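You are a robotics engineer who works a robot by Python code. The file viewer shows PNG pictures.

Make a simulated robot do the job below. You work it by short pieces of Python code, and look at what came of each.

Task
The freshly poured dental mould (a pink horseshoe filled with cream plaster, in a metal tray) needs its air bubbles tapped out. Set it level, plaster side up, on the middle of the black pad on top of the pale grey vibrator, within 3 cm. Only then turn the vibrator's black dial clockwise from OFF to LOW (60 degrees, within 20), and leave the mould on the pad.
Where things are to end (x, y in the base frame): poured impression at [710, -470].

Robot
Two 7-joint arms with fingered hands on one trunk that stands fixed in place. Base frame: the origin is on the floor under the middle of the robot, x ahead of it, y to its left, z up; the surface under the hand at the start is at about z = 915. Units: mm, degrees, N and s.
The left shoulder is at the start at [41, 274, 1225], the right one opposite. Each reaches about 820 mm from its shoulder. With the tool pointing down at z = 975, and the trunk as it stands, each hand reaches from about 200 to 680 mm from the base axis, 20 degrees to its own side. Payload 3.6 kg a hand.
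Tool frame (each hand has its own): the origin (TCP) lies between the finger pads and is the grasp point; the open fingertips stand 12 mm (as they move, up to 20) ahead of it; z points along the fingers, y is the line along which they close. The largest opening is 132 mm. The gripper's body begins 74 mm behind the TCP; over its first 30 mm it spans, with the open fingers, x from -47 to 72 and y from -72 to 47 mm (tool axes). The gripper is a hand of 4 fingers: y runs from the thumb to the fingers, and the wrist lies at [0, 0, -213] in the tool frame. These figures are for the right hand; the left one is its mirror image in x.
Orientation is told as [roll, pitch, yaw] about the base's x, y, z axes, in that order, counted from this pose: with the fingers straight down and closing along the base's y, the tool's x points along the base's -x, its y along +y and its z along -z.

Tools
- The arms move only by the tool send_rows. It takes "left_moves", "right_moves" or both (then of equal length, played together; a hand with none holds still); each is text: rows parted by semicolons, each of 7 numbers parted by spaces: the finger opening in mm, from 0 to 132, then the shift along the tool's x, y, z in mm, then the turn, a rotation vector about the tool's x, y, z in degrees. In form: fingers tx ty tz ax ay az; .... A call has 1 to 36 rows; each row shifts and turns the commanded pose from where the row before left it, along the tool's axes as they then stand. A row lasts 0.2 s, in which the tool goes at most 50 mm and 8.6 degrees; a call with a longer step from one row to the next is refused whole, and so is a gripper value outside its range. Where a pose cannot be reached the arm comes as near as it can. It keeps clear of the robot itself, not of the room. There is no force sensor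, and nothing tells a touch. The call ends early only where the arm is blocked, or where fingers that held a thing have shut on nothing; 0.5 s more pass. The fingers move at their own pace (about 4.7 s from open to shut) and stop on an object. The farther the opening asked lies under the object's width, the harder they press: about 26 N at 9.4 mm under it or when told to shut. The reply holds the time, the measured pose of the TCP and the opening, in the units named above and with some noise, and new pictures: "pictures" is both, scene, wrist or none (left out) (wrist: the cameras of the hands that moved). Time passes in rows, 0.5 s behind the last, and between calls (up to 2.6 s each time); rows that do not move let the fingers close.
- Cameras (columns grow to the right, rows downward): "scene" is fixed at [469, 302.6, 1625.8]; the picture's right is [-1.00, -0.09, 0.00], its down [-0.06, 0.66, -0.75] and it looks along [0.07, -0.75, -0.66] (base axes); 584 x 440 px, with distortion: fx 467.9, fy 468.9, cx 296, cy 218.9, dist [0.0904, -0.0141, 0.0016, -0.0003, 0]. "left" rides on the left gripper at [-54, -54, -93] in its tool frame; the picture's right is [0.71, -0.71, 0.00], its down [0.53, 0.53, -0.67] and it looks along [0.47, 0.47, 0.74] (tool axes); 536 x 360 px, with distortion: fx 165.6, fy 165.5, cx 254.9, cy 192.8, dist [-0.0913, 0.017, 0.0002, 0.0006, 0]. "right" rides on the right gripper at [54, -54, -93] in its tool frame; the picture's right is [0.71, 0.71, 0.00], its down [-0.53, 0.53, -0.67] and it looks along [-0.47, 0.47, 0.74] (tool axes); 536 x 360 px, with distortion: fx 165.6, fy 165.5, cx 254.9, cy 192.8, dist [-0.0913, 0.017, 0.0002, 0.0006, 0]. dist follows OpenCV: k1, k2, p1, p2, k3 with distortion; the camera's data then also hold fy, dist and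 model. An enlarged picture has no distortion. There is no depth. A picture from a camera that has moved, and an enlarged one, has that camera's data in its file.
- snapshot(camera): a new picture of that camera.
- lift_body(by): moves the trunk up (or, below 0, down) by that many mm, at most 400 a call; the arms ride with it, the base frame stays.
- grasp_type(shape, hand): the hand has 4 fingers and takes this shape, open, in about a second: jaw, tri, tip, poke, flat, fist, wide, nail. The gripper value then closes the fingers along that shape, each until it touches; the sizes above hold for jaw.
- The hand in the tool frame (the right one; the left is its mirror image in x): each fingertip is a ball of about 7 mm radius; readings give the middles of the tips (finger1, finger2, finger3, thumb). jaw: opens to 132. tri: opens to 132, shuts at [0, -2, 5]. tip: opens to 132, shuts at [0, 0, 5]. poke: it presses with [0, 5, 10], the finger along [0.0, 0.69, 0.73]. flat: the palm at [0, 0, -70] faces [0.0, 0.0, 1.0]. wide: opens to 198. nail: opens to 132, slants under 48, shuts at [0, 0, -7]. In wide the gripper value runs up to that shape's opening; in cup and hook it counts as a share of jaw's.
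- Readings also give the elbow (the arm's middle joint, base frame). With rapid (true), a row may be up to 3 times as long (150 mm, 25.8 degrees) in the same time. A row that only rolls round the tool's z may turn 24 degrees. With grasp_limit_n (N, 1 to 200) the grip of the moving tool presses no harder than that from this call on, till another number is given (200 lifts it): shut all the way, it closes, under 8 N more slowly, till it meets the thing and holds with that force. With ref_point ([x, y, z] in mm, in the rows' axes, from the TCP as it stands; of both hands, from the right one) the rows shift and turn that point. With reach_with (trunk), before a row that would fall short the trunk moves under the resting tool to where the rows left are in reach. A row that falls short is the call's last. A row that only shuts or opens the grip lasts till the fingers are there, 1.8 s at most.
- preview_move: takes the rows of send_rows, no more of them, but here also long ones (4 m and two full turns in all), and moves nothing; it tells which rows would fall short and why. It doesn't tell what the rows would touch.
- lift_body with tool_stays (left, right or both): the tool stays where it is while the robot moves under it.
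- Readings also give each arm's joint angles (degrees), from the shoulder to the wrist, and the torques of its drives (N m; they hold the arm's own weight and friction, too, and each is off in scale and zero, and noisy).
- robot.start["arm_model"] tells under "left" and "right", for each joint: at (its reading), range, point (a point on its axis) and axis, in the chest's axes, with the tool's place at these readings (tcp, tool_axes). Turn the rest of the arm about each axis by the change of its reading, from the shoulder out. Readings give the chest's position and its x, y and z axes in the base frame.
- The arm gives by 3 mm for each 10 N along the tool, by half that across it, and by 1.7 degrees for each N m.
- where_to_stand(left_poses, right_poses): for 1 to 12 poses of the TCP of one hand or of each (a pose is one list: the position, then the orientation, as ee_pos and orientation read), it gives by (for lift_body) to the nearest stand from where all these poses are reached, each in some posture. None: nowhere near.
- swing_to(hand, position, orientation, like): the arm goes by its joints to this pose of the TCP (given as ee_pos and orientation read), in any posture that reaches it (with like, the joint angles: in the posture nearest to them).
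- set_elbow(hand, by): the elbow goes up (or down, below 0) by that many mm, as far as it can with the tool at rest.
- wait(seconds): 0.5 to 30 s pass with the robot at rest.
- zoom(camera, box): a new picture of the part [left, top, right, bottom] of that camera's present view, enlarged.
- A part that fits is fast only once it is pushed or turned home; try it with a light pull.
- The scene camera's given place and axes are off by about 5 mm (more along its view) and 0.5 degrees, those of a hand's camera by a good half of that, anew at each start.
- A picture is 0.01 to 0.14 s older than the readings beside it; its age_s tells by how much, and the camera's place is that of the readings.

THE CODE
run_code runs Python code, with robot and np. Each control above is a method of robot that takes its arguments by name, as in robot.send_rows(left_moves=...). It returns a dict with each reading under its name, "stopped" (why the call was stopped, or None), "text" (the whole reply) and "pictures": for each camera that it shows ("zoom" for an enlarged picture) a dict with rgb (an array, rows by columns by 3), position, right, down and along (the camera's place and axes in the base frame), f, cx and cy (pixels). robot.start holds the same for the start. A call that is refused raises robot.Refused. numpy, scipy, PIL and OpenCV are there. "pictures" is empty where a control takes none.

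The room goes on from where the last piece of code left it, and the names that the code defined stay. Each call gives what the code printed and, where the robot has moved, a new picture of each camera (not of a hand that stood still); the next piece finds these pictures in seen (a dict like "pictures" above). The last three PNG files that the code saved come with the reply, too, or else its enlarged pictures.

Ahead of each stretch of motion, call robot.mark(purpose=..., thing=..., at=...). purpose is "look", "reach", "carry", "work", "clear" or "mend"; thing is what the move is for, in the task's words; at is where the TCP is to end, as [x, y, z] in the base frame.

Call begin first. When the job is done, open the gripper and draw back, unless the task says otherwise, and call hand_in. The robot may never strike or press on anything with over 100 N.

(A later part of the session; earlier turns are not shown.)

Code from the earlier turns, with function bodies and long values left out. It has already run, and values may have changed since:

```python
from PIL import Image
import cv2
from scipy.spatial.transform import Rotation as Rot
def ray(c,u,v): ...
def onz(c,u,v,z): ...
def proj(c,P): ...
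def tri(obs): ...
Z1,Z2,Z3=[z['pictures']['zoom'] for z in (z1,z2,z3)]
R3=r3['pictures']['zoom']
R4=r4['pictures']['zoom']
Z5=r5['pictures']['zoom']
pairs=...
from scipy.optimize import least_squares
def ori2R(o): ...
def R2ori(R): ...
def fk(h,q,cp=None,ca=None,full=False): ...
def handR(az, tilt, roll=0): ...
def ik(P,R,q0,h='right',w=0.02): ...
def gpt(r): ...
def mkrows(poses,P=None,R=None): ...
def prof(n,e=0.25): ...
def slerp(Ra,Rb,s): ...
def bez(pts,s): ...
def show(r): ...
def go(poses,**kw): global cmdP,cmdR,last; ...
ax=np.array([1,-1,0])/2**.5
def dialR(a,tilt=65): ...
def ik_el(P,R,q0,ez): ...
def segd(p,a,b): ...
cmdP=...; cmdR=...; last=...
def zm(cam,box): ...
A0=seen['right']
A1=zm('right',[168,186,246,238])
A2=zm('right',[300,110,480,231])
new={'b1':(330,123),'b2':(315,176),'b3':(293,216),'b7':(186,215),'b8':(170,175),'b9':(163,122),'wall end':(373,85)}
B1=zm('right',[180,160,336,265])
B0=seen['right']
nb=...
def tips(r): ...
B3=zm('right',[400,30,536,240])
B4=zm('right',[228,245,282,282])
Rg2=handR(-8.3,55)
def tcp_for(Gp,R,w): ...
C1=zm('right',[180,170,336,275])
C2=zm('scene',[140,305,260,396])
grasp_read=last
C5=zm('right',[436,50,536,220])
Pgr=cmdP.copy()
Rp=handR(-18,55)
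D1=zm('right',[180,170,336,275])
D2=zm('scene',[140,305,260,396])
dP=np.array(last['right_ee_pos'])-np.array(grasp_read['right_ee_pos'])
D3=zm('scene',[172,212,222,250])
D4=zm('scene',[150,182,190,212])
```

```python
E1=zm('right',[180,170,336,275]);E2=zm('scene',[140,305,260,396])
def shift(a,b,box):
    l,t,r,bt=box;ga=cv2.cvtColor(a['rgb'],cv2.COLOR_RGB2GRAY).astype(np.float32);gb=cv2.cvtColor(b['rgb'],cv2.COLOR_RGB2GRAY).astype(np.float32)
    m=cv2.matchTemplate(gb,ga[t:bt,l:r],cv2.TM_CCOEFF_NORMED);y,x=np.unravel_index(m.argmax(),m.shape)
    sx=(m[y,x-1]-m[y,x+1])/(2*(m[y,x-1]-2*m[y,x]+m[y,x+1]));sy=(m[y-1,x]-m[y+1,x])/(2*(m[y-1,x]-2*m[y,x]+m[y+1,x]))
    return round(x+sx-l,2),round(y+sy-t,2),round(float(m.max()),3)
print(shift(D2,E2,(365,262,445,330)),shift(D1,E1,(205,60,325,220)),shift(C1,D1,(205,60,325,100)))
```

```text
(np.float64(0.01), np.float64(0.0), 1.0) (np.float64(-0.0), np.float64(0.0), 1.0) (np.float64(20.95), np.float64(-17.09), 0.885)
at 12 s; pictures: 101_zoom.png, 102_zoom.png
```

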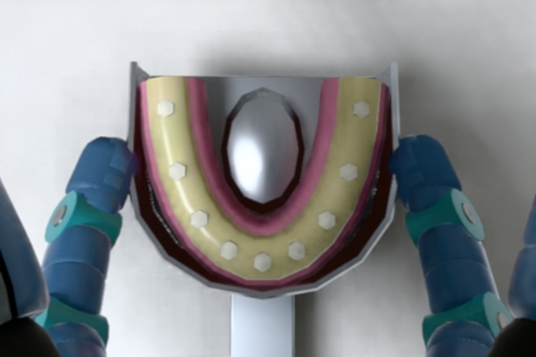

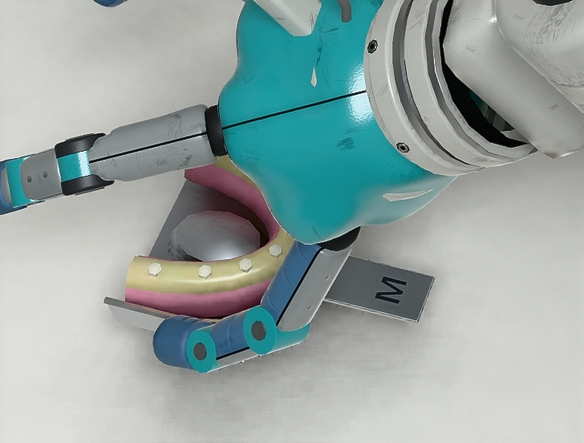

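```python
gl=gpt(63)
Gnow=cmdP+cmdR@gl
Rp=handR(-18,52)
fw=np.array([np.cos(np.radians(-18)),np.sin(np.radians(-18)),0])
Gh=np.array([710,-470,1054.])+fw*7
path=[]
for s in prof(17,0.3):
    g=bez([Gnow,Gnow+[0,-30,135],Gh+[-10,130,35],Gh],s);r=slerp(cmdR,Rp,s)
    path.append((97,g-r@gl,r));print(g)
rows,mx=mkrows(path);print(mx)
pv=robot.preview_move(right_moves=rows)['text'];print(pv)
if 'every row' in pv:
    go(path)
    F1=zm('right',[180,170,336,275]);F2=zm('scene',[145,130,295,243]);F3=zm('right',[110,90,410,320])
```

```text
[ 683.  -116.9  956.1]
[ 683.1 -120.8  968.9]
[ 683.6 -129.1  987.2]
[ 684.7 -142.8 1007.5]
[ 686.5 -162.1 1026.5]
[ 688.8 -185.5 1042.1]
[ 691.5 -212.  1054.3]
[ 694.5 -241.1 1063.2]
[ 697.7 -272.2 1069.1]
[ 701.1 -304.7 1072.3]
[ 704.4 -338.  1072.9]
[ 707.7 -371.6 1071.3]
[ 710.8 -404.1 1067.7]
[ 713.4 -432.6 1063.1]
[ 715.2 -454.2 1058.5]
[ 716.3 -467.6 1055.2]
[ 716.7 -472.2 1054. ]
[np.float64(34.04106165567344), np.float64(0.7622680134900734)]
every row is in reach
right fingertips at the last pose, as now bent (base frame): [[754.0, -527.0, 1121.0], [706.0, -512.0, 1057.0], [732.0, -434.0, 1057.0], [778.0, -451.0, 1120.0]]
stopped None
clock 15.7
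right_ee_pos [738.1, -480.1, 1092.6]
right_orientation [-41.9, 34.0, 103.7]
right_grip_width 98.1
right_fingertips [[55.2, 0.2, 5.0], [-0.4, 56.5, 4.9], [-56.3, 0.8, 5.4], [0.2, -54.7, 6.1]]
right_joint angles [91.6, 59.8, -99.4, 57.1, 72.5, -38.0, -172.4]
right_joint torques [11.72, 3.86, 3.08, -2.4, -0.25, 0.32, 0.05]
right_elbow [294.9, -456.1, 1269.8]
chest position [4.7, 0.2, 1196.8]
cmd [ 739.  -479.4 1092.2] [-42.1  33.9 103.6]
at 16 s; pictures: scene, right, 105_zoom.png, 106_zoom.png, 107_zoom.png
```

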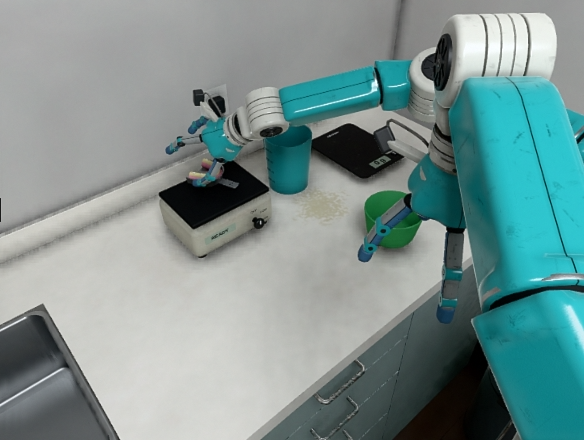

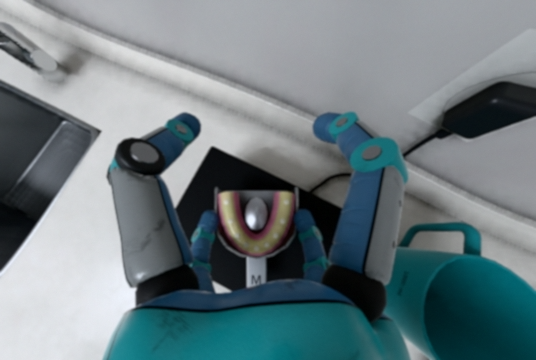

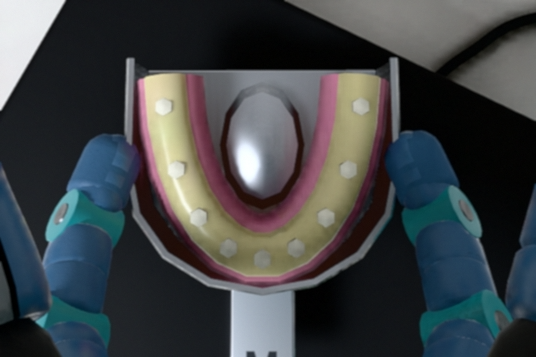

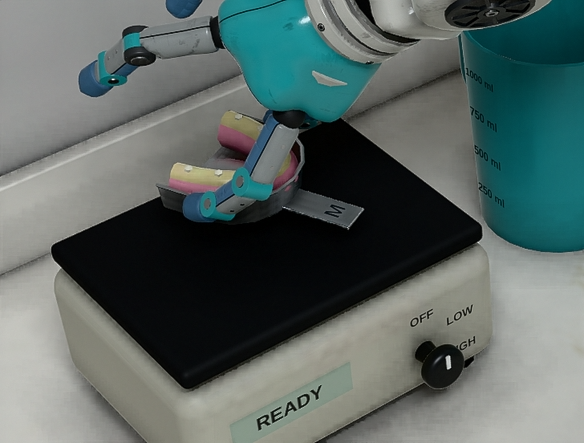

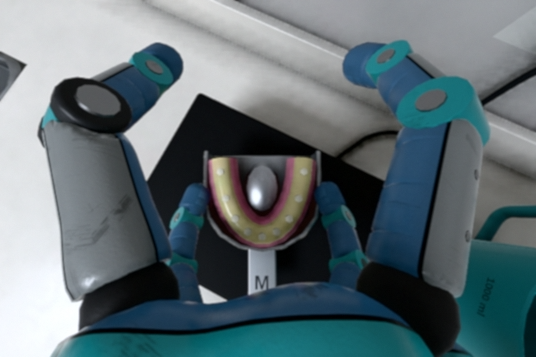

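```python
F0=seen['right'];hover_read=last
F4=zm('right',[228,255,288,295]);F5=zm('right',[186,134,246,174]);F6=zm('scene',[180,152,244,200])
```

```text
at 16 s; pictures: 109_zoom.png, 110_zoom.png, 111_zoom.png
```

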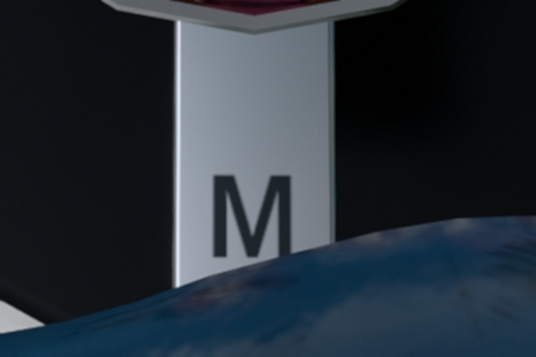

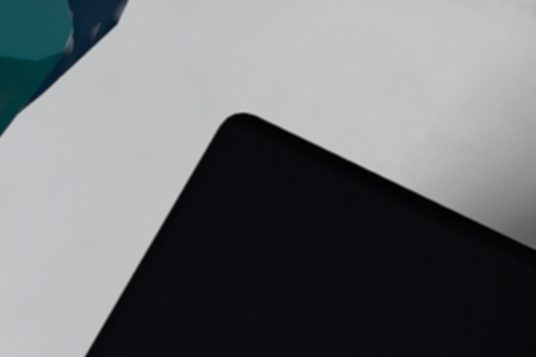

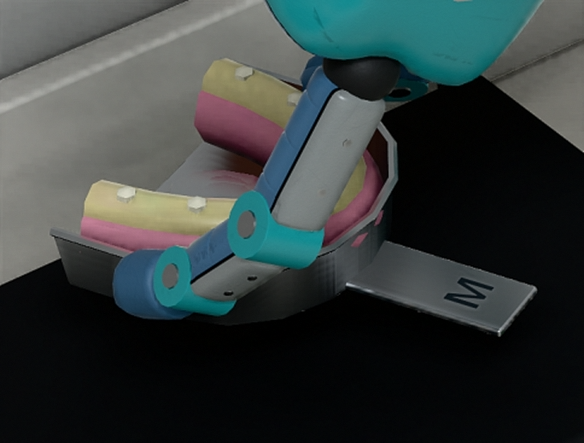

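```python
OB={}
def add(k,c,u,v,sig=1.0): OB.setdefault(k,[]).append((c,u,v,sig))
for k,(a,b) in pairs.items(): add(k,Z1,*a);add(k,R4,*b)
for k,c in new.items(): add(k,A1,*c)
for k,c in nb.items(): add(k,B1,*c)
add('wall+',Z1,81,326);add('wall+',A1,142,84);add('wall+',B1,155,108)
add('h far',B4,336,315);add('h near',B4,193,315)
add('M',Z1,420,302);add('M',B4,262,208);add('M',R4,348,107)
add('sink',Z5,151,87);add('sink',A0,239,90,3);add('sink',B0,290,36,3);add('sink',F0,101,130,3)
for k,(a,b) in {'mark':((295,271),(232,191)),'knob':((283,280),(222,177)),'OFF':((239,177),(147,225)),'LOW':((320,170),(135,142))}.items(): add(k,Z3,*a);add(k,R3,*b)
add('rtl',D3,375,306);add('rtl',B3,419,210);add('rbl',D3,390,389);add('rbl',B3,377,225);add('rtl',A2,68,202,2);add('rbl',A2,57,211,2)
add('padBL',D4,118,156,1.5);add('padBL',F5,234,103,1.5)
HO=[('b1',F1,360,106),('b2',F1,348,170),('b3',F1,326,217),('b4',F1,296,248),('b5',F1,262,259),('b6',F1,227,248),('b7',F1,199,217),('b8',F1,177,170),('b9',F1,164,106),('wall+',F1,131,58),('wall end',F1,394,58),('M',F4,252,216),
('b1',F6,244,73),('b9',F6,126,193),('b8',F6,197,203),('wall+',F6,51,230),('h far',F6,537,287),('h near',F6,499,333),('M',F6,470,293)]
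keys=list(OB)
def isS(c): return abs(c['position'][2]-1625.8)<1e-3
def camfix(c,x):
    d=x[:6] if isS(c) else x[6:12]
    A=np.column_stack([c['right'],c['down'],c['along']]);A2_=A@Rot.from_rotvec(np.radians(d[3:])).as_matrix()
    o=dict(c);o.update(position=c['position']+A@d[:3],right=A2_[:,0],down=A2_[:,1],along=A2_[:,2]);return o
def perp(c,u,v,P):
    o,d=ray(c,u,v);q=P-o;return q-d*(q@d)
G0=np.array([683,-116,928.])
def res(x):
    r=list(x[:12]/np.array([4,4,8,.5,.5,.5,2.5,2.5,4,.4,.4,.4]))
    Ps={k:x[18+3*i:21+3*i] for i,k in enumerate(keys)}
    for k in keys:
        for c,u,v,s in OB[k]: r+=list(perp(camfix(c,x),u,v,Ps[k])/(0.6*s))
    Rt=Rot.from_euler('xyz',x[15:18],degrees=True).as_matrix()@Rot.from_euler('z',8.3,degrees=True).as_matrix()
    for k,c,u,v in HO: r+=list(perp(camfix(c,x),u,v,Rt@(Ps[k]-G0)+x[12:15])/0.6)
    return np.array(r)
x0=np.r_[np.zeros(12),Gh,0,0,-18,np.concatenate([tri([o[:3] for o in OB[k]])[0] for k in keys])]
sol=least_squares(res,x0,loss='soft_l1');X=sol.x
print(X[:12],X[12:18],np.sqrt(np.mean(sol.fun**2)))
sd=np.sqrt(np.diag(np.linalg.inv(sol.jac.T@sol.jac)));print(sd[:18])
for i,k in enumerate(keys): print(k,X[18+3*i:21+3*i],sd[18+3*i:21+3*i])
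print(tips(last))
```

```text
[ 2.3 -2.  -3.  -0.2  0.3  0.7  0.7 -1.1  2.9 -0.1 -0.3  0.2] [ 717.5 -472.8 1055.2   -0.4   -2.7  -18. ] 0.27036122725000244
[3.5 3.8 2.8 0.2 0.2 0.1 1.2 1.3 3.7 0.1 0.1 0.1 0.4 0.3 1.1 1.  0.6 0.4]
h far [ 614.  -116.   918.3] [2.  0.9 3.5]
h near [616.7 -98.6 918.6] [2.  0.9 3.5]
wall end [ 705.8 -156.9  934. ] [2.  0.8 3.5]
b1 [ 694.1 -144.3  941.5] [2.  0.8 3.5]
b2 [ 678.8 -138.4  941.6] [2.  0.8 3.5]
b3 [ 668.1 -131.   941.3] [2.  0.8 3.5]
b4 [ 661.9 -122.4  941.5] [2.  0.9 3.5]
b5 [ 660.5 -113.7  941.2] [2.  0.9 3.5]
b6 [ 664.5 -105.8  941.7] [2.  0.9 3.5]
b7 [672.9 -99.7 941.6] [2.  0.9 3.5]
b8 [685.3 -95.9 941.5] [2.  0.9 3.5]
b9 [701.6 -94.7 941.5] [2.1 0.9 3.5]
wall+ [716.5 -86.  934.2] [2.1 0.9 3.5]
M [ 627.6 -108.7  919.9] [2.  0.9 3.5]
sink [ 987.8 -225.7  920.8] [3.  1.3 4. ]
mark [ 605.6 -430.2  964.6] [2.  0.9 3.6]
knob [ 609.6 -434.4  957.3] [2.  0.9 3.7]
OFF [ 621.3 -446.1  981.8] [2.  0.9 3.6]
LOW [ 603.4 -463.9  970. ] [2.  0.9 3.7]
rtl [ 709.1 -361.8  976.6] [2.  1.9 3.8]
rbl [ 708.7 -361.3  956.8] [2.  2.  3.8]
padBL [ 821.3 -450.3 1017.2] [2.3 1.  3.9]
[[ 752.5 -525.9 1120.3]
 [ 705.8 -511.4 1058.1]
 [ 730.6 -436.5 1057.3]
 [ 777.4 -452.3 1119.2]]
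at 16 s; pictures: none, as the robot has not moved
```

```python
def edgepts(c,p,q,n=6,span=8):
    g=cv2.GaussianBlur(cv2.cvtColor(c['rgb'],cv2.COLOR_RGB2GRAY).astype(np.float32),(0,0),0.8)
    p=np.array(p,float);q=np.array(q,float);d=(q-p)/np.linalg.norm(q-p);nn=np.array([-d[1],d[0]]);out=[]
    from scipy.ndimage import map_coordinates
    for s in np.linspace(0,1,n):
        ts=np.arange(-span,span+.01,.25);pts=p+(q-p)*s+ts[:,None]*nn
        v=map_coordinates(g,[pts[:,1],pts[:,0]],order=3,mode='nearest');i=np.abs(np.gradient(v)).argmax();out.append((c,*pts[i]))
    return out
EP=[]
for c,p,q in [(Z2,(70,160),(300,53)),(Z2,(350,47),(470,138)),(Z2,(70,198),(170,296)),(Z2,(210,303),(465,172)),
              (F5,(100,333),(210,142)),(F5,(280,128),(520,243)),(F1,(300,8),(420,66)),(F1,(470,90),(520,114)),(F4,(4,302),(34,318)),
              (A2,(245,48),(410,140)),(A2,(435,177),(392,270)),(A2,(280,302),(335,335)),(A2,(80,153),(120,95)),(A2,(82,173),(115,193)),(B3,(475,143),(520,35)),(B3,(480,165),(530,189))]:
    EP+=edgepts(c,p,q,4,6)
def boxd(c,u,v,y):
    o,d=ray(c,u,v);Rz=Rot.from_euler('z',y[2],degrees=True).as_matrix();rr=3.0
    o=Rz.T@(o-[y[0],y[1],y[5]-y[6]/2]);d=Rz.T@d;h=np.array([y[3]-rr,y[4]-rr,max(y[6]/2-rr,0)])
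    best=-1e9
    for e in np.eye(3)[:2]:
        n=np.cross(d,e);n/=np.linalg.norm(n);best=max(best,abs(o@n)-np.abs(n)@h)
    return best-rr
def res2(x):
    y=x[-7:]
    return np.r_[res(x[:-7]),[boxd(camfix(c,x),u,v,y)/0.8 for c,u,v in EP]]
sol2=least_squares(res2,np.r_[X,710,-470,46,95,70,1015,8],loss='soft_l1');X2=sol2.x
print(X2[:12],X2[12:18],X2[-7:],np.sqrt(np.mean(sol2.fun[-len(EP):]**2)))
for i,k in enumerate(keys):
    if k[0]!='b': print(k,X2[18+3*i:21+3*i])
```

```text
[ 1.6 -2.1 -3.7 -0.2  0.3  0.7 -0.3 -1.6  4.4 -0.1 -0.2  0.3] [ 717.4 -472.6 1055.5   -0.3   -2.7  -18. ] [ 708.1 -467.7   44.9   93.3   67.7 1018.4   17.2] 0.8463925196307422
h far [ 614.9 -115.3  917.1]
h near [617.5 -97.8 917.4]
wall end [ 706.7 -156.4  932.5]
wall+ [717.5 -85.5 932.5]
M [ 628.5 -108.   918.6]
sink [ 990.  -225.8  918.2]
mark [ 606.3 -430.   962.9]
knob [ 610.3 -434.2  955.7]
OFF [ 622.1 -445.9  980.1]
LOW [ 604.1 -463.7  968.3]
rtl [ 709.5 -360.9  975.8]
rbl [ 709.1 -360.5  955.9]
padBL [ 822.5 -450.1 1015.7]
at 16 s; pictures: none, as the robot has not moved
```

```python
Rp2=handR(-19,49.5);Gs=Gh+np.array([-2,1,-27.5])
path=[]
for s in prof(7,0.4):
    g=Gh+(Gs-Gh)*s;r=slerp(cmdR,Rp2,min(1,s*1.2));path.append((97,g-r@gl,r))
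pv=robot.preview_move(right_moves=mkrows(path)[0])['text'];print(pv)
if 'every row' in pv:
    go(path)
    H1=zm('right',[180,170,336,275]);H6=zm('scene',[180,152,244,200]);H4=zm('right',[228,255,288,295])
```

```text
every row is in reach
right fingertips at the last pose, as now bent (base frame): [[753.0, -526.0, 1090.0], [705.0, -510.0, 1030.0], [731.0, -434.0, 1030.0], [779.0, -452.0, 1089.0]]
stopped None
clock 17.4
right_ee_pos [738.9, -480.2, 1064.1]
right_orientation [-39.8, 32.9, 103.8]
right_grip_width 97.8
right_fingertips [[55.2, 0.2, 5.0], [-0.4, 56.5, 4.9], [-56.2, -0.4, 5.7], [0.2, -54.7, 6.1]]
right_joint angles [95.4, 55.9, -114.4, 54.1, 82.9, -31.9, -170.9]
right_joint torques [11.42, 3.42, 2.4, -3.7, -0.03, 0.23, -0.05]
right_elbow [304.8, -441.2, 1278.4]
chest position [3.7, -0.7, 1196.0]
cmd [ 738.4 -479.3 1063.6] [-39.6  32.5 104. ]
at 17 s; pictures: scene, right, 114_zoom.png, 115_zoom.png, 116_zoom.png
```

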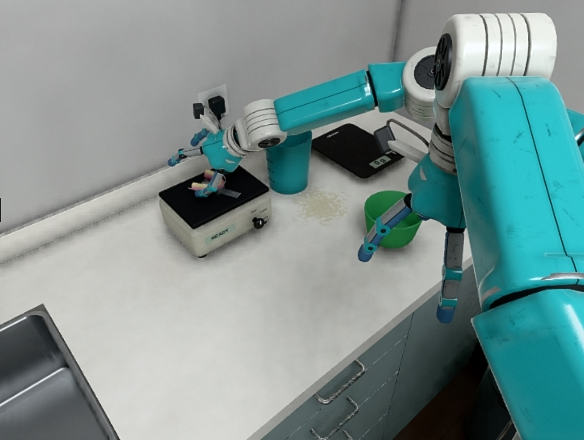

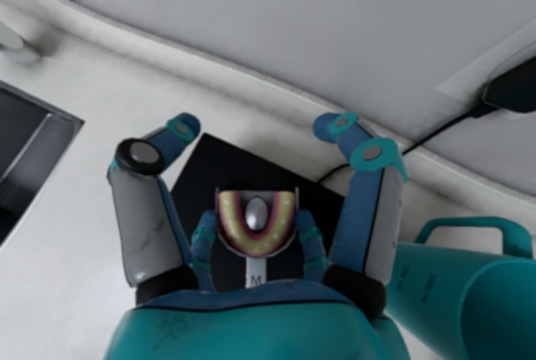

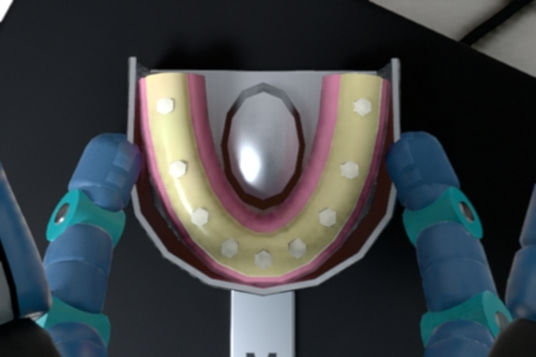

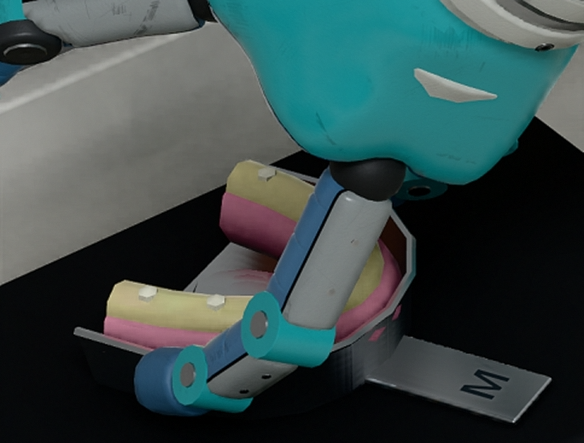

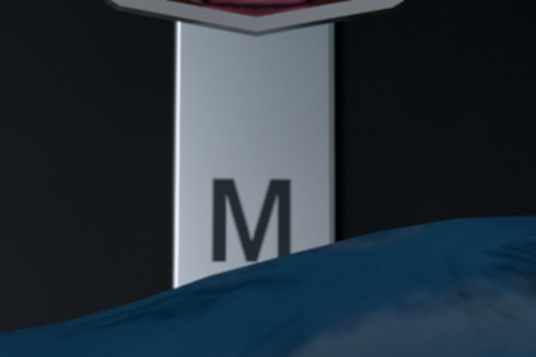

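```python
def enh(c,g=5): return np.clip(cv2.GaussianBlur(c['rgb'],(0,0),1).astype(float)*g,0,255).astype(np.uint8)
Image.fromarray(np.vstack([np.hstack([enh(F4),enh(H4)]),np.hstack([enh(F1),enh(H1)])])).save('enh.png')
for c in (F4,H4,B4): print(c['rgb'][100:160,326:520:4].mean((0,2)))
```

```text
[120.   85.2  49.8   5.5   5.4   5.3   5.4   5.    5.1   4.8   4.8   4.8
   4.8   4.6   4.5   4.8   4.7   4.6   4.6   4.8   4.8   4.7   4.6   4.7
   4.8   4.8   5.4   5.6   5.8   5.9   6.4   6.9   7.3   7.6   8.1   8.5
   8.9   9.2   9.4   9.7  10.2  10.4  10.4  10.4  10.6  10.8  10.9  10.8
  11.1]
[125.2  90.4  48.    1.    6.5  12.8  15.   15.2  15.4  15.6  15.5  15.4
  15.6  15.8  15.9  15.7  15.6  15.6  15.6  15.4  15.4  15.6  15.5  15.5
  15.6  15.6  15.5  15.7  15.5  15.6  15.6  15.6  15.6  15.5  15.6  15.6
  15.4  15.7  15.4  15.5  15.2  15.1  15.2  15.   14.5  14.7  14.8  14.7
  14.7]
[154.8 131.7 114.5  75.2 142.4 166.1 176.6 188.2 189.7 191.4 192.  192.2
 194.5 195.7 195.9 195.9 196.7 196.8 197.5 197.6 198.9 200.4 201.  201.4
 202.1 202.3 202.3 204.  204.1 204.1 204.  203.7 203.4 203.4 203.3 203.
 202.5 202.3 202.2 202.1 201.9 202.7 202.7 202.4 202.  201.6 200.9 200.4
 199.6]
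at 17 s; pictures: enh.png
```

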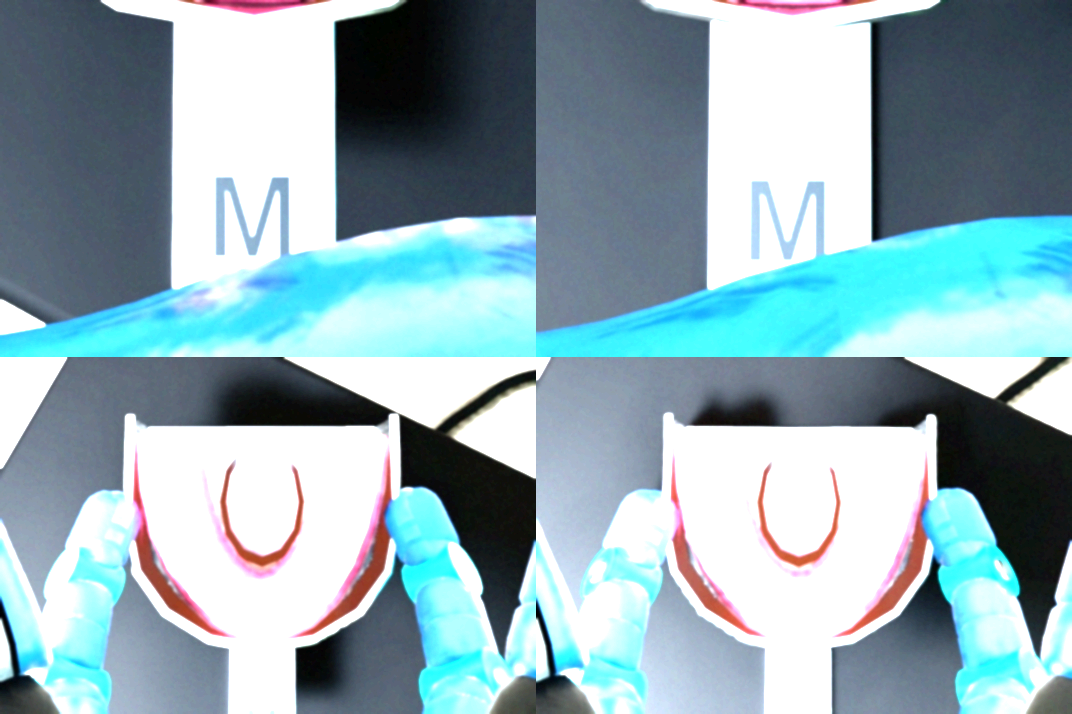

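```python
KN=np.array([610.3,-434.2,955.7])
rel=[]
for w,r_ in [(102,64),(107,66.5),(112,69),(117,71.5)]:
    rel.append((w,Gs-Rp2@gpt(r_),Rp2))
Pa=rel[-1][1]
rel+=[(120,Pa+[0,0,5],Rp2),(120,Pa+[-1,0,15],Rp2),(120,Pa+[-4,1,29],Rp2)]
Pb=rel[-1][1]
Rd0=dialR(-30,63);Pd=KN-Rd0@np.array([0,0,55.])+[0,0,6]
n=20;t=(np.arange(n)+.5)/n;v=np.minimum(1,np.minimum(0.62+t*2,np.sin(np.minimum(1,(1-t)/0.35)*np.pi/2)));ss=np.cumsum(v)/v.sum()
tr=[]
for i,s in enumerate(ss):
    tr.append((max(36,120-5.25*i),bez([Pb,Pb+[-45,15,75],Pd+[-45,40,95],Pd],s),slerp(Rp2,Rd0,s)))
for w,p,r in tr:
    rr=w/2+7;tp=p+np.array([[rr,0,5],[0,rr,5],[-rr,0,5],[0,-rr,5]])@r.T
    print(round(w),p,tp[:,2],(tp-KN)@ax)
rows,mx=mkrows(rel+tr);print(mx)
pv=robot.preview_move(right_moves=mkrows(rel+tr+[(36,KN,Rd0),(36,KN,dialR(0,63)),(36,KN,dialR(35,63))])[0])['text'];print(pv)
```

```text
120 [ 732.2 -477.4 1105.4] [1139.4 1067.1 1064.9 1137.3] [167.7 112.9  72.7 127.5]
115 [ 724.3 -473.7 1112.9] [1146.8 1077.  1072.6 1142.4] [156.7 104.7  67.6 119.5]
110 [ 714.1 -468.4 1119. ] [1152.8 1085.6 1078.9 1146.1] [142.8  93.6  59.7 108.8]
104 [ 701.5 -461.3 1123.1] [1156.8 1092.2 1083.1 1147.7] [125.9  79.5  48.9  95.2]
99 [ 687.4 -453.  1124.4] [1157.9 1096.  1084.7 1146.6] [107.1  63.5  36.1  79.7]
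94 [ 672.8 -443.9 1123. ] [1156.2 1097.  1083.8 1143. ] [87.5 46.6 22.3 63.2]
88 [ 657.9 -434.3 1119.2] [1151.9 1095.5 1080.5 1137. ] [67.5 29.2  7.9 46.2]
83 [ 643.1 -424.7 1113. ] [1145.1 1091.5 1075.2 1128.8] [47.7 11.9 -6.6 29.2]
78 [ 628.8 -415.4 1104.9] [1136.2 1085.4 1067.9 1118.7] [ 28.4  -4.9 -20.6  12.7]
73 [ 615.5 -406.6 1094.8] [1125.2 1077.3 1059.  1106.9] [ 10.4 -20.6 -33.7  -2.8]
68 [ 603.5 -398.7 1083.2] [1112.5 1067.5 1048.6 1093.6] [ -6.  -34.6 -45.4 -16.8]
62 [ 593.2 -391.9 1070.2] [1098.3 1056.1 1036.9 1079. ] [-20.2 -46.6 -55.2 -28.8]
57 [ 585.  -386.8 1055.9] [1082.7 1043.5 1024.2 1063.4] [-31.7 -55.9 -62.5 -38.3]
52 [ 579.4 -383.4 1040.8] [1066.1 1029.9 1010.7 1046.9] [-40.  -62.1 -66.8 -44.7]
46 [ 576.6 -382.3 1025.7] [1049.4 1016.1  997.5 1030.7] [-44.5 -64.6 -67.8 -47.7]
41 [ 576.6 -383.1 1011.7] [1033.7 1003.4  985.5 1015.8] [-45.5 -63.6 -65.6 -47.5]
36 [ 578.6 -385.3  999.9] [1019.9  992.5  975.7 1003. ] [-44.  -60.2 -61.2 -45. ]
36 [ 581.3 -387.9  990.8] [1011.1  983.8  966.5  993.8] [-40.5 -56.6 -57.1 -41. ]
36 [ 583.6 -389.9  985.2] [1005.7  978.4  960.8  988.1] [-37.6 -53.7 -53.8 -37.7]
36 [ 584.5 -390.7  983.3] [1003.8  976.6  958.9  986.2] [-36.5 -52.6 -52.6 -36.5]
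[np.float64(18.90793973400779), np.float64(2.3524745012793034)]
right hand would fall short: row 5, 6, 7 (row 5: joint 7 at its end (1 is at the shoulder); short by 3.0 mm and 0.0 degrees; another posture of the arm reaches the last pose; with reach_with the robot looks for a place from which the rows are in reach)
right fingertips at the last pose, as now bent (base frame): [[591.0, -486.0, 960.0], [594.0, -432.0, 902.0], [640.0, -387.0, 947.0], [637.0, -441.0, 1004.0]]
at 17 s; pictures: scene
```

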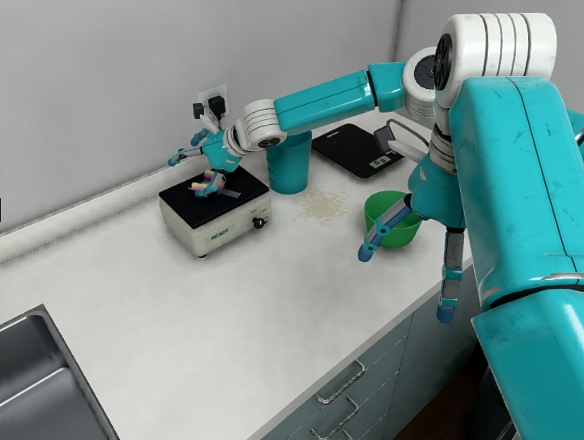

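```python
fw=np.array([np.cos(np.radians(-19)),np.sin(np.radians(-19)),0]);UP=np.array([0,0,1.])
rel=[]
for w,r_,b,u,ti in [(102,64,0,0,49.5),(107,66,0,0,49.5),(112,68.5,1,0,50),(117,71,3,1,50.5),(120,72.5,7,6,51),(120,72.5,13,16,52),(120,72.5,21,29,53)]:
    r=handR(-19,ti);rel.append((w,Gs-fw*b+UP*u-r@gpt(r_),r))
Pb,Rb=rel[-1][1:]
n=18;t=(np.arange(n)+.5)/n;v=np.minimum(1,np.minimum(0.8+t*2,np.sin(np.minimum(1,(1-t)/0.35)*np.pi/2)));ss=np.cumsum(v)/v.sum()
tr=[(max(36,120-5.25*i),bez([Pb,Pb+[-45,15,55],Pd+[-45,40,95],Pd],s),slerp(Rb,Rd0,s)) for i,s in enumerate(ss)]
pv=robot.preview_move(right_moves=mkrows(rel+tr+[(36,KN,Rd0),(36,KN,dialR(0,63)),(36,KN,dialR(35,63))])[0])['text'];print(pv)
for w,p,r in tr[:10]:
    rr=w/2+7;tp=p+np.array([[rr,0,5],[0,rr,5],[-rr,0,5],[0,-rr,5]])@r.T
    print(round(w),p,tp[1:3,2],(tp[1:3]-KN)@ax)
if 'every row' in pv:
    robot.mark(purpose='clear',thing='dental mould',at=[float(x) for x in Pb])
    go(rel)
    if not last['stopped']:
        robot.mark(purpose='reach',thing="vibrator's black dial",at=[float(x) for x in KN])
        go(tr)
    J1=zm('right',[205,100,305,168]);J2=zm('scene',[225,170,355,268]);J3=zm('scene',[145,140,295,253])
```

```text
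every row is in reach
right fingertips at the last pose, as now bent (base frame): [[591.0, -486.0, 960.0], [593.0, -433.0, 902.0], [639.0, -387.0, 947.0], [636.0, -441.0, 1004.0]]
120 [ 712.  -469.8 1107.4] [1067.9 1065. ] [95.3 55.6]
115 [ 701.1 -464.4 1113.6] [1077.1 1071.2] [83.3 47.3]
110 [ 688.3 -457.2 1117.1] [1083.5 1074.8] [68.8 36.5]
104 [ 674.6 -448.8 1117.9] [1087.1 1075.8] [52.7 23.9]
99 [ 660.2 -439.6 1116.1] [1088.  1074.5] [35.6 10.2]
94 [ 645.7 -429.9 1112. ] [1086.3 1070.9] [18.2 -4. ]
88 [ 631.5 -420.2 1105.6] [1082.4 1065.2] [  0.9 -18.2]
83 [ 617.9 -410.8 1097.2] [1076.3 1057.7] [-15.6 -31.7]
78 [ 605.5 -402.1 1086.9] [1068.2 1048.5] [-30.8 -44.1]
73 [ 594.7 -394.5 1075. ] [1058.3 1037.8] [-44.  -54.8]
stopped None
clock 19.5
right_ee_pos [719.4, -472.8, 1098.7]
right_orientation [-43.0, 34.4, 102.0]
right_grip_width 118.8
right_fingertips [[67.3, -0.5, 5.6], [-0.5, 66.1, 6.3], [-66.9, 1.3, 4.9], [0.8, -66.7, 5.3]]
right_joint angles [102.6, 61.6, -118.9, 66.6, 72.4, -32.8, -158.0]
right_joint torques [10.16, 2.14, 2.94, -4.0, -0.05, 0.11, -0.04]
right_elbow [283.6, -456.5, 1317.0]
chest position [3.5, -0.8, 1195.5]
cmd [ 720.2 -473.1 1099.5] [-43.2  34.4 102. ]
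stopped None
clock 23.5
right_ee_pos [584.5, -390.2, 983.7]
right_orientation [-26.1, 64.0, 92.3]
right_grip_width 35.1
right_fingertips [[24.4, 0.5, 4.6], [-0.2, 23.4, 4.6], [-25.3, 0.4, 5.2], [-0.4, -23.7, 5.8]]
right_joint angles [99.5, 41.0, -127.1, 89.7, 53.1, -86.5, -116.7]
right_joint torques [10.68, 3.01, 1.89, -2.04, -0.28, -0.46, 0.04]
right_elbow [339.3, -365.7, 1273.4]
chest position [3.7, 1.2, 1194.7]
cmd [ 584.5 -390.7  983.3] [-26.   64.1  92.2]
at 24 s; pictures: scene, right, 123_zoom.png, 124_zoom.png, 125_zoom.png
```

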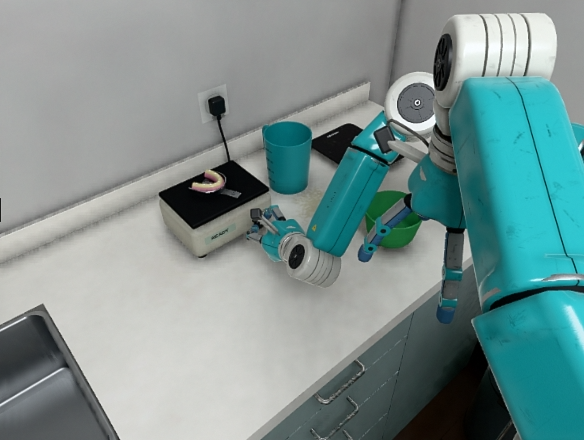

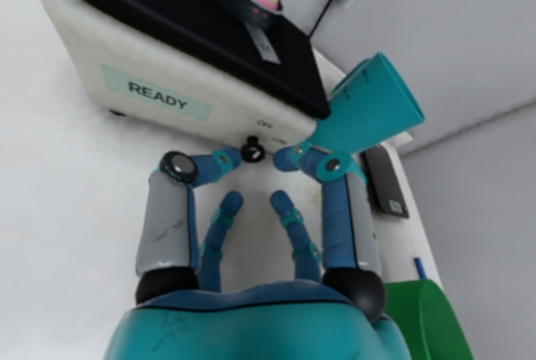

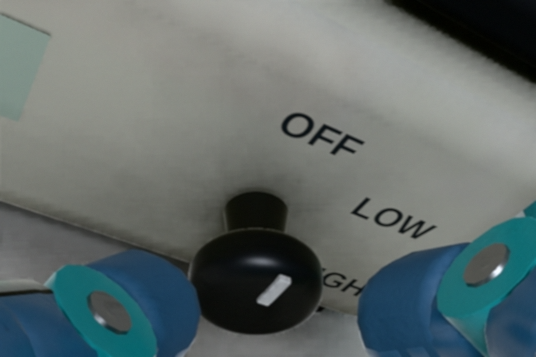

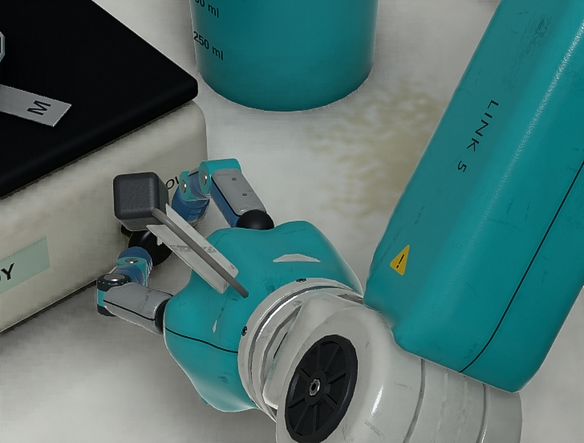

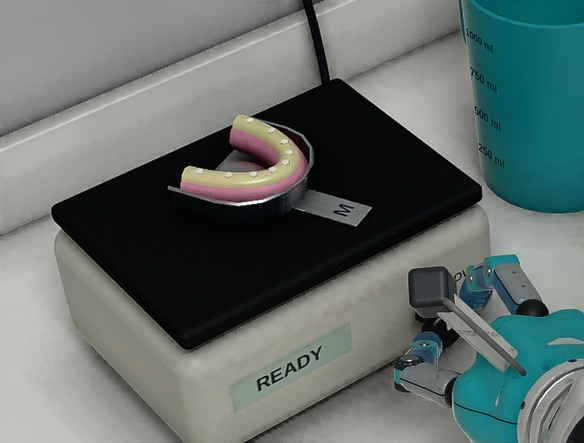

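```python
J0=seen['right'];pre_read=last
J4=zm('right',[265,130,385,210]);J5=zm('right',[180,185,340,292])
add('mark',J1,274,290,.5);add('knob',J1,256,281,.5);add('OFF',J1,322,135,.7);add('LOW',J1,393,219,.7)
add('stem',J1,256,212,1);add('stem',Z3,243,247);add('stem',R3,172,177)
add('rtl',J0,102,64,2);add('rbl',J0,107,89,2)
keys=list(OB)
x0=np.r_[X[:18],np.concatenate([tri([o[:3] for o in OB[k]])[0] for k in keys])]
sol=least_squares(res,x0,loss='soft_l1');X=sol.x
sd=np.sqrt(np.diag(np.linalg.inv(sol.jac.T@sol.jac)));print(X[:12],sd[:12],np.sqrt(np.mean(sol.fun**2)))
PT={k:X[18+3*i:21+3*i] for i,k in enumerate(keys)}
for i,k in enumerate(keys):
    if k[0]!='b': print(k,PT[k],sd[18+3*i:21+3*i])
Pm=np.array(last['right_ee_pos']);Rm=ori2R(last['right_orientation'])
def onplane_tool(c,u,v,axis,val):
    o,d=ray(camfix(c,X),u,v);o=Rm.T@(o-Pm);d=Rm.T@d;return o+d*(val-o[axis])/d[axis]
print('f1 mid',onplane_tool(J0,334,165,1,-9),'f1 dist',onplane_tool(J1,486,264,1,-8.5))
print('th mid',onplane_tool(J0,182,164,0,9),'th dist',onplane_tool(J1,110,311,0,8.5))
print('f2 mid',onplane_tool(J0,307,252,0,0),'f2 dist',onplane_tool(J0,291,216,0,0),'tip',onplane_tool(J0,280,200,0,0))
print('f3 mid',onplane_tool(J0,211,253,1,0),'f3 dist',onplane_tool(J0,223,218,1,0),'tip',onplane_tool(J0,234,200,1,0))
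kd=np.linalg.norm(PT['knob']-camfix(J1,X)['position']);print('knob dia',134/J1['f']*((PT['knob']-camfix(J1,X)['position'])@J1['along']))
```

```text
[ 2.2 -0.9 -1.9 -0.2  0.2  0.8  0.1 -1.4  4.8 -0.  -0.3  0.1] [3.1 3.3 1.7 0.2 0.2 0.1 0.9 0.6 1.1 0.1 0.1 0.1] 0.27889315545896515
h far [ 614.9 -115.7  916.6] [0.6 0.6 1.4]
h near [617.5 -98.2 916.9] [0.6 0.6 1.3]
wall end [ 706.6 -156.5  932.3] [0.7 0.6 1.4]
wall+ [717.3 -85.6 932.4] [0.7 0.6 1.4]
M [ 628.4 -108.3  918.2] [0.6 0.6 1.4]
sink [ 988.9 -225.3  919. ] [1.6 1.2 1.8]
mark [ 606.5 -429.8  962.9] [0.7 0.6 0.9]
knob [ 610.8 -434.2  955.7] [0.7 0.6 0.9]
OFF [ 622.3 -445.6  980.1] [0.7 0.7 0.9]
LOW [ 604.6 -463.4  968.1] [0.7 0.7 0.8]
rtl [ 709.9 -360.6  975.5] [1.  1.3 1.7]
rbl [ 709.2 -359.4  956.4] [1.  1.4 1.8]
padBL [ 822.3 -450.  1015.4] [1.1 1.  1.5]
stem [ 622.7 -446.2  955.4] [0.8 0.6 0.9]
f1 mid [ 50.   -9.  -36.5] f1 dist [ 39.7  -8.5 -10. ]
th mid [  9.  -48.9 -34. ] th dist [  8.5 -32.6 -10.4]
f2 mid [  0.   52.5 -28.7] f2 dist [ 0.  39.9 -2. ] tip [ 0.  27.7  7.6]
f3 mid [-43.7   0.  -32.6] f3 dist [-36.   0.  -6.] tip [-24.3   0.    5.4]
knob dia 26.131273055969185
at 24 s; pictures: 127_zoom.png, 128_zoom.png
```

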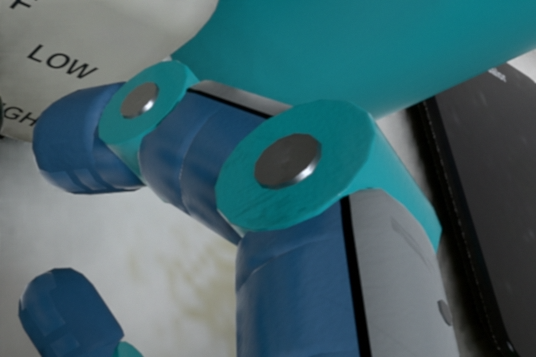

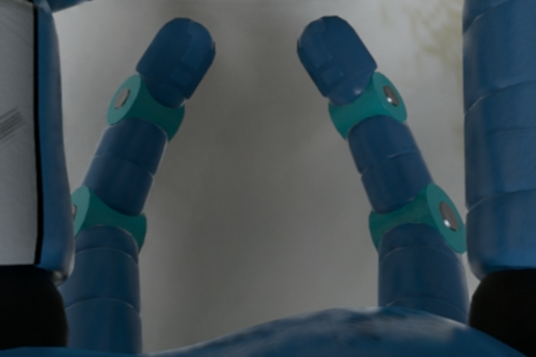

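```python
KN=np.array([610.8,-434.2,955.6])
def handpts():
    P=[]
    for d in ([1,0,0],[0,1,0],[-1,0,0],[0,-1,0]):
        d=np.array(d,float);e=np.cross([0,0,1],d)
        for r_,z_,rad in [(50,-34,9),(38,-9,7.5)]:
            for a in np.radians(np.arange(0,360,20)):
                for s in (-9,9): P.append(d*(r_+rad*np.cos(a))+e*s+[0,0,z_+rad*np.sin(a)])
    return np.array(P)
HPT=handpts()
for ti in (66,63,60,57,54):
    out=[]
    for a in (-30,0,30,35):
        R=dialR(a,ti);P=KN-ax*1.5-R@[0,0,5];out.append((P+HPT@R.T)[:,2].min()-915)
    print(ti,np.array(out),'tip centre to face',[round(16.5-(P+R@[r_,0,5]-KN)@ax,1) for r_ in (24.5,19.5)])
```

```text
66 [-2.  10.3 -2.  -3.2] tip centre to face [np.float64(11.0), np.float64(12.4)]
63 [ 0.4 11.5  0.4 -0.9] tip centre to face [np.float64(10.1), np.float64(11.7)]
60 [ 2.9 12.9  2.9  1.4] tip centre to face [np.float64(9.3), np.float64(11.1)]
57 [ 5.4 14.3  5.4  3.8] tip centre to face [np.float64(8.6), np.float64(10.5)]
54 [ 6.9 15.8  6.9  6.2] tip centre to face [np.float64(7.8), np.float64(9.9)]
at 24 s; pictures: none, as the robot has not moved
```

```python
TI=58;KG=KN-ax*1.5;tl=np.array([0,0,5.])
Rd=dialR(-30,TI);Pk=KG-Rd@tl
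path=[(36,bez([cmdP,Pk-Rd[:,2]*24,Pk],s),slerp(cmdR,Rd,min(1,s*1.5))) for s in prof(7,0.4)]
path+=[(18,Pk,Rd)]
turn=[(18,KG-dialR(-30+61*s,TI)@tl,dialR(-30+61*s,TI)) for s in prof(12,0.3)]
pv=robot.preview_move(right_moves=mkrows(path+turn)[0])['text'];print(pv,mkrows(path+turn)[1])
if 'every row' in pv:
    go(path)
    K1=zm('right',[200,135,310,209]);K2=zm('scene',[225,180,315,248])
```

```text
every row is in reach
right fingertips at the last pose, as now bent (base frame): [[601.0, -455.0, 959.0], [599.0, -432.0, 934.0], [620.0, -410.0, 952.0], [622.0, -435.0, 976.0]] [np.float64(10.44033593903243), np.float64(6.4738518713592486)]
stopped None
clock 26.6
right_ee_pos [608.4, -429.9, 956.2]
right_orientation [-19.9, 60.9, 95.1]
right_grip_width 22.2
right_fingertips [[16.7, -0.5, 3.2], [0.6, 16.3, 4.4], [-15.8, -1.2, 4.5], [0.2, -14.7, 4.8]]
right_joint angles [94.7, 41.7, -126.2, 78.4, 55.2, -78.9, -124.1]
right_joint torques [11.19, 3.13, 2.2, -2.83, -0.33, -0.56, 0.05]
right_elbow [339.1, -374.3, 1250.5]
chest position [4.1, 0.9, 1194.7]
cmd [ 607.7 -429.2  957.9] [-19.9  60.8  95.2]
at 27 s; pictures: scene, right, 131_zoom.png, 132_zoom.png
```

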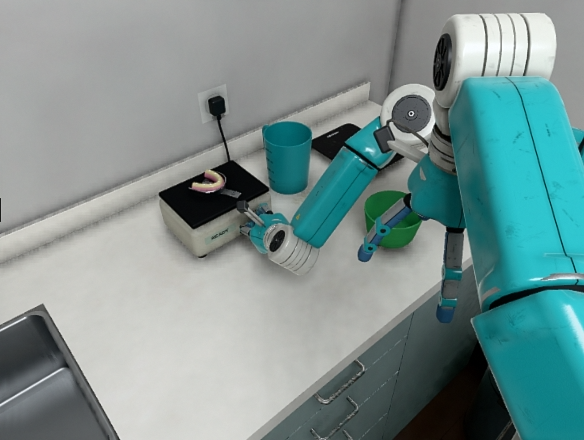

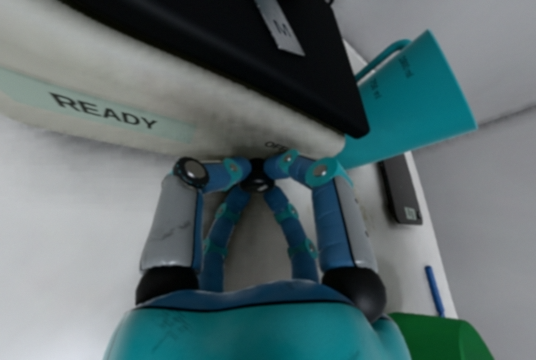

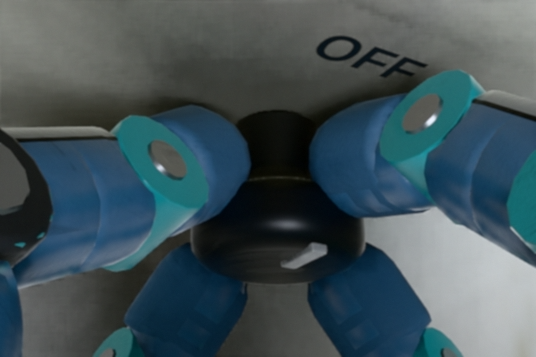

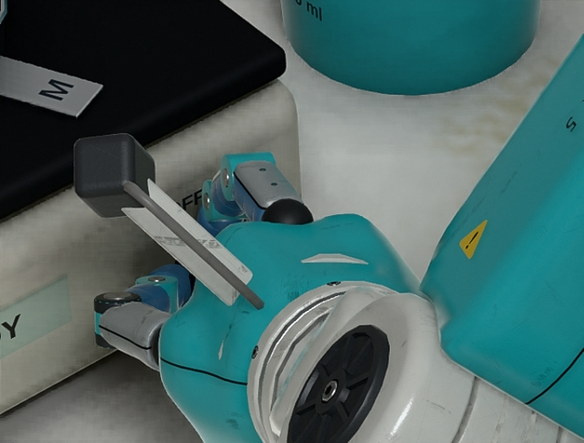

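```python
K0=seen['right'];k_read=last
turn=[(15,p,r) for w,p,r in turn]
robot.mark(purpose='work',thing="vibrator's black dial",at=[float(x) for x in turn[-1][1]])
go(turn)
L1=zm('right',[200,135,310,209]);L2=zm('scene',[225,180,315,248]);L3=zm('scene',[145,140,295,253])
```

```text
stopped None
clock 29.5
right_ee_pos [606.9, -432.5, 956.4]
right_orientation [-62.3, 8.7, 67.3]
right_grip_width 22.7
right_fingertips [[14.1, -0.3, 3.4], [0.5, 15.5, 4.0], [-15.8, -1.2, 4.5], [0.1, -14.3, 3.6]]
right_joint angles [85.1, 65.1, -114.1, 100.3, 16.4, -62.4, -65.9]
right_joint torques [9.79, 3.13, 3.69, -0.89, -0.45, -0.78, 0.04]
right_elbow [271.8, -489.9, 1243.5]
chest position [4.6, 0.6, 1194.8]
cmd [ 605.8 -431.1  957.9] [-62.7   8.6  67.3]
at 30 s; pictures: scene, right, 135_zoom.png, 136_zoom.png, 137_zoom.png
```

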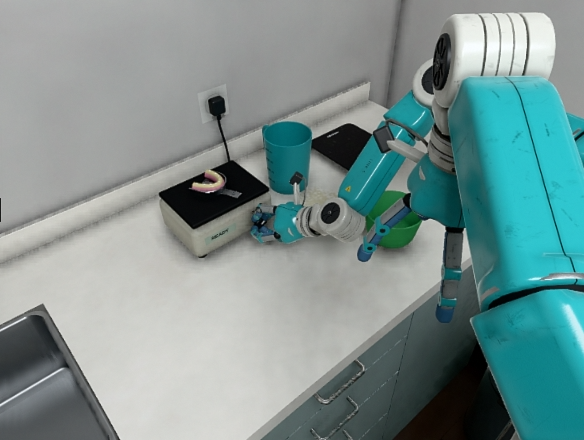

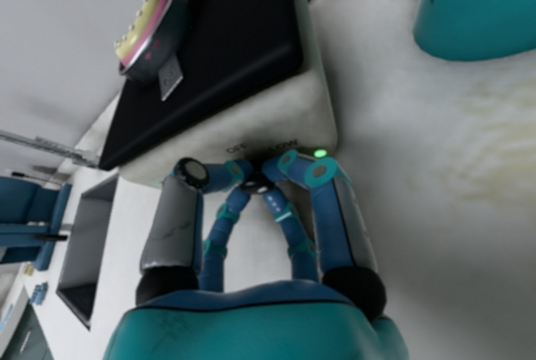

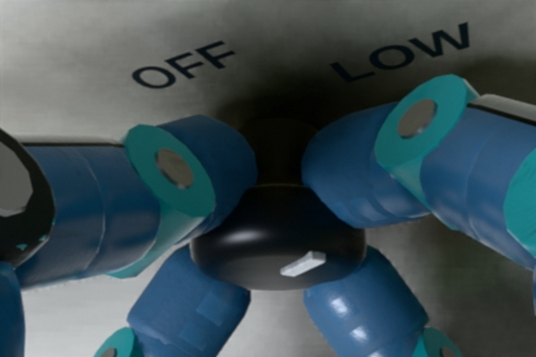

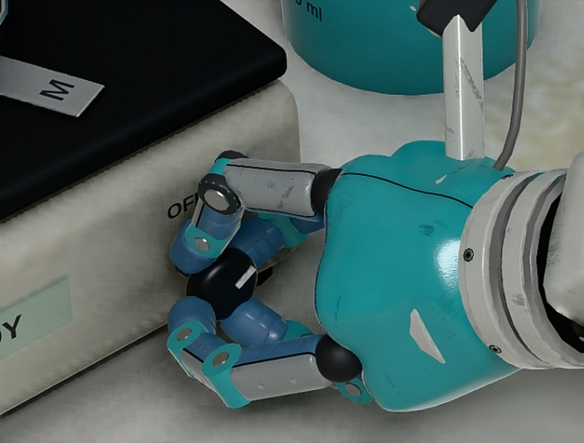

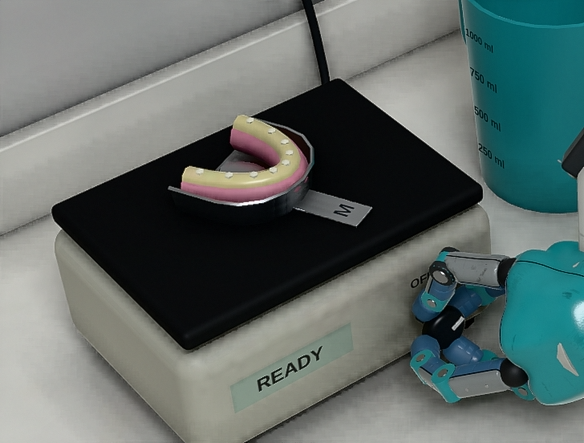

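```python
zt=cmdR[:,2];Pe=cmdP-zt*85+[0,0,55]
ws=[34,34,34,39,44,49,54,59,64,69]
path=[(34,cmdP.copy(),cmdR)]+[(w,bez([cmdP,cmdP-zt*70,Pe],s),cmdR) for w,s in zip(ws,prof(10,0.35))]
pv=robot.preview_move(right_moves=mkrows(path)[0])['text'];print(pv)
if 'every row' in pv:
    robot.mark(purpose='clear',thing="vibrator's black dial",at=[float(x) for x in Pe])
    go(path)
    M1=zm('scene',[225,190,295,243]);M2=zm('scene',[145,140,295,253])
    u,v=proj(robot.snapshot(camera='right')['pictures']['right'],KN);M3=zm('right',[u-36,v-28,u+36,v+20])
```

```text
every row is in reach
right fingertips at the last pose, as now bent (base frame): [[535.0, -411.0, 1052.0], [534.0, -397.0, 1035.0], [548.0, -384.0, 1047.0], [549.0, -399.0, 1062.0]]
stopped None
clock 34.8
right_ee_pos [538.1, -396.1, 1050.5]
right_orientation [-62.5, 8.6, 67.3]
right_grip_width 68.8
right_fingertips [[40.9, -0.2, 4.9], [-0.2, 40.9, 4.6], [-40.7, 0.1, 4.5], [0.0, -41.2, 5.3]]
right_joint angles [97.1, 75.9, -112.7, 123.9, 24.6, -76.0, -71.1]
right_joint torques [7.66, 1.62, 3.09, -0.58, -0.32, -0.35, -0.01]
right_elbow [229.4, -514.9, 1303.5]
chest position [4.6, -0.5, 1195.3]
cmd [ 538.4 -396.5 1051.5] [-62.7   8.6  67.3]
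at 35 s; pictures: scene, right, 141_zoom.png, 142_zoom.png, 144_zoom.png
```

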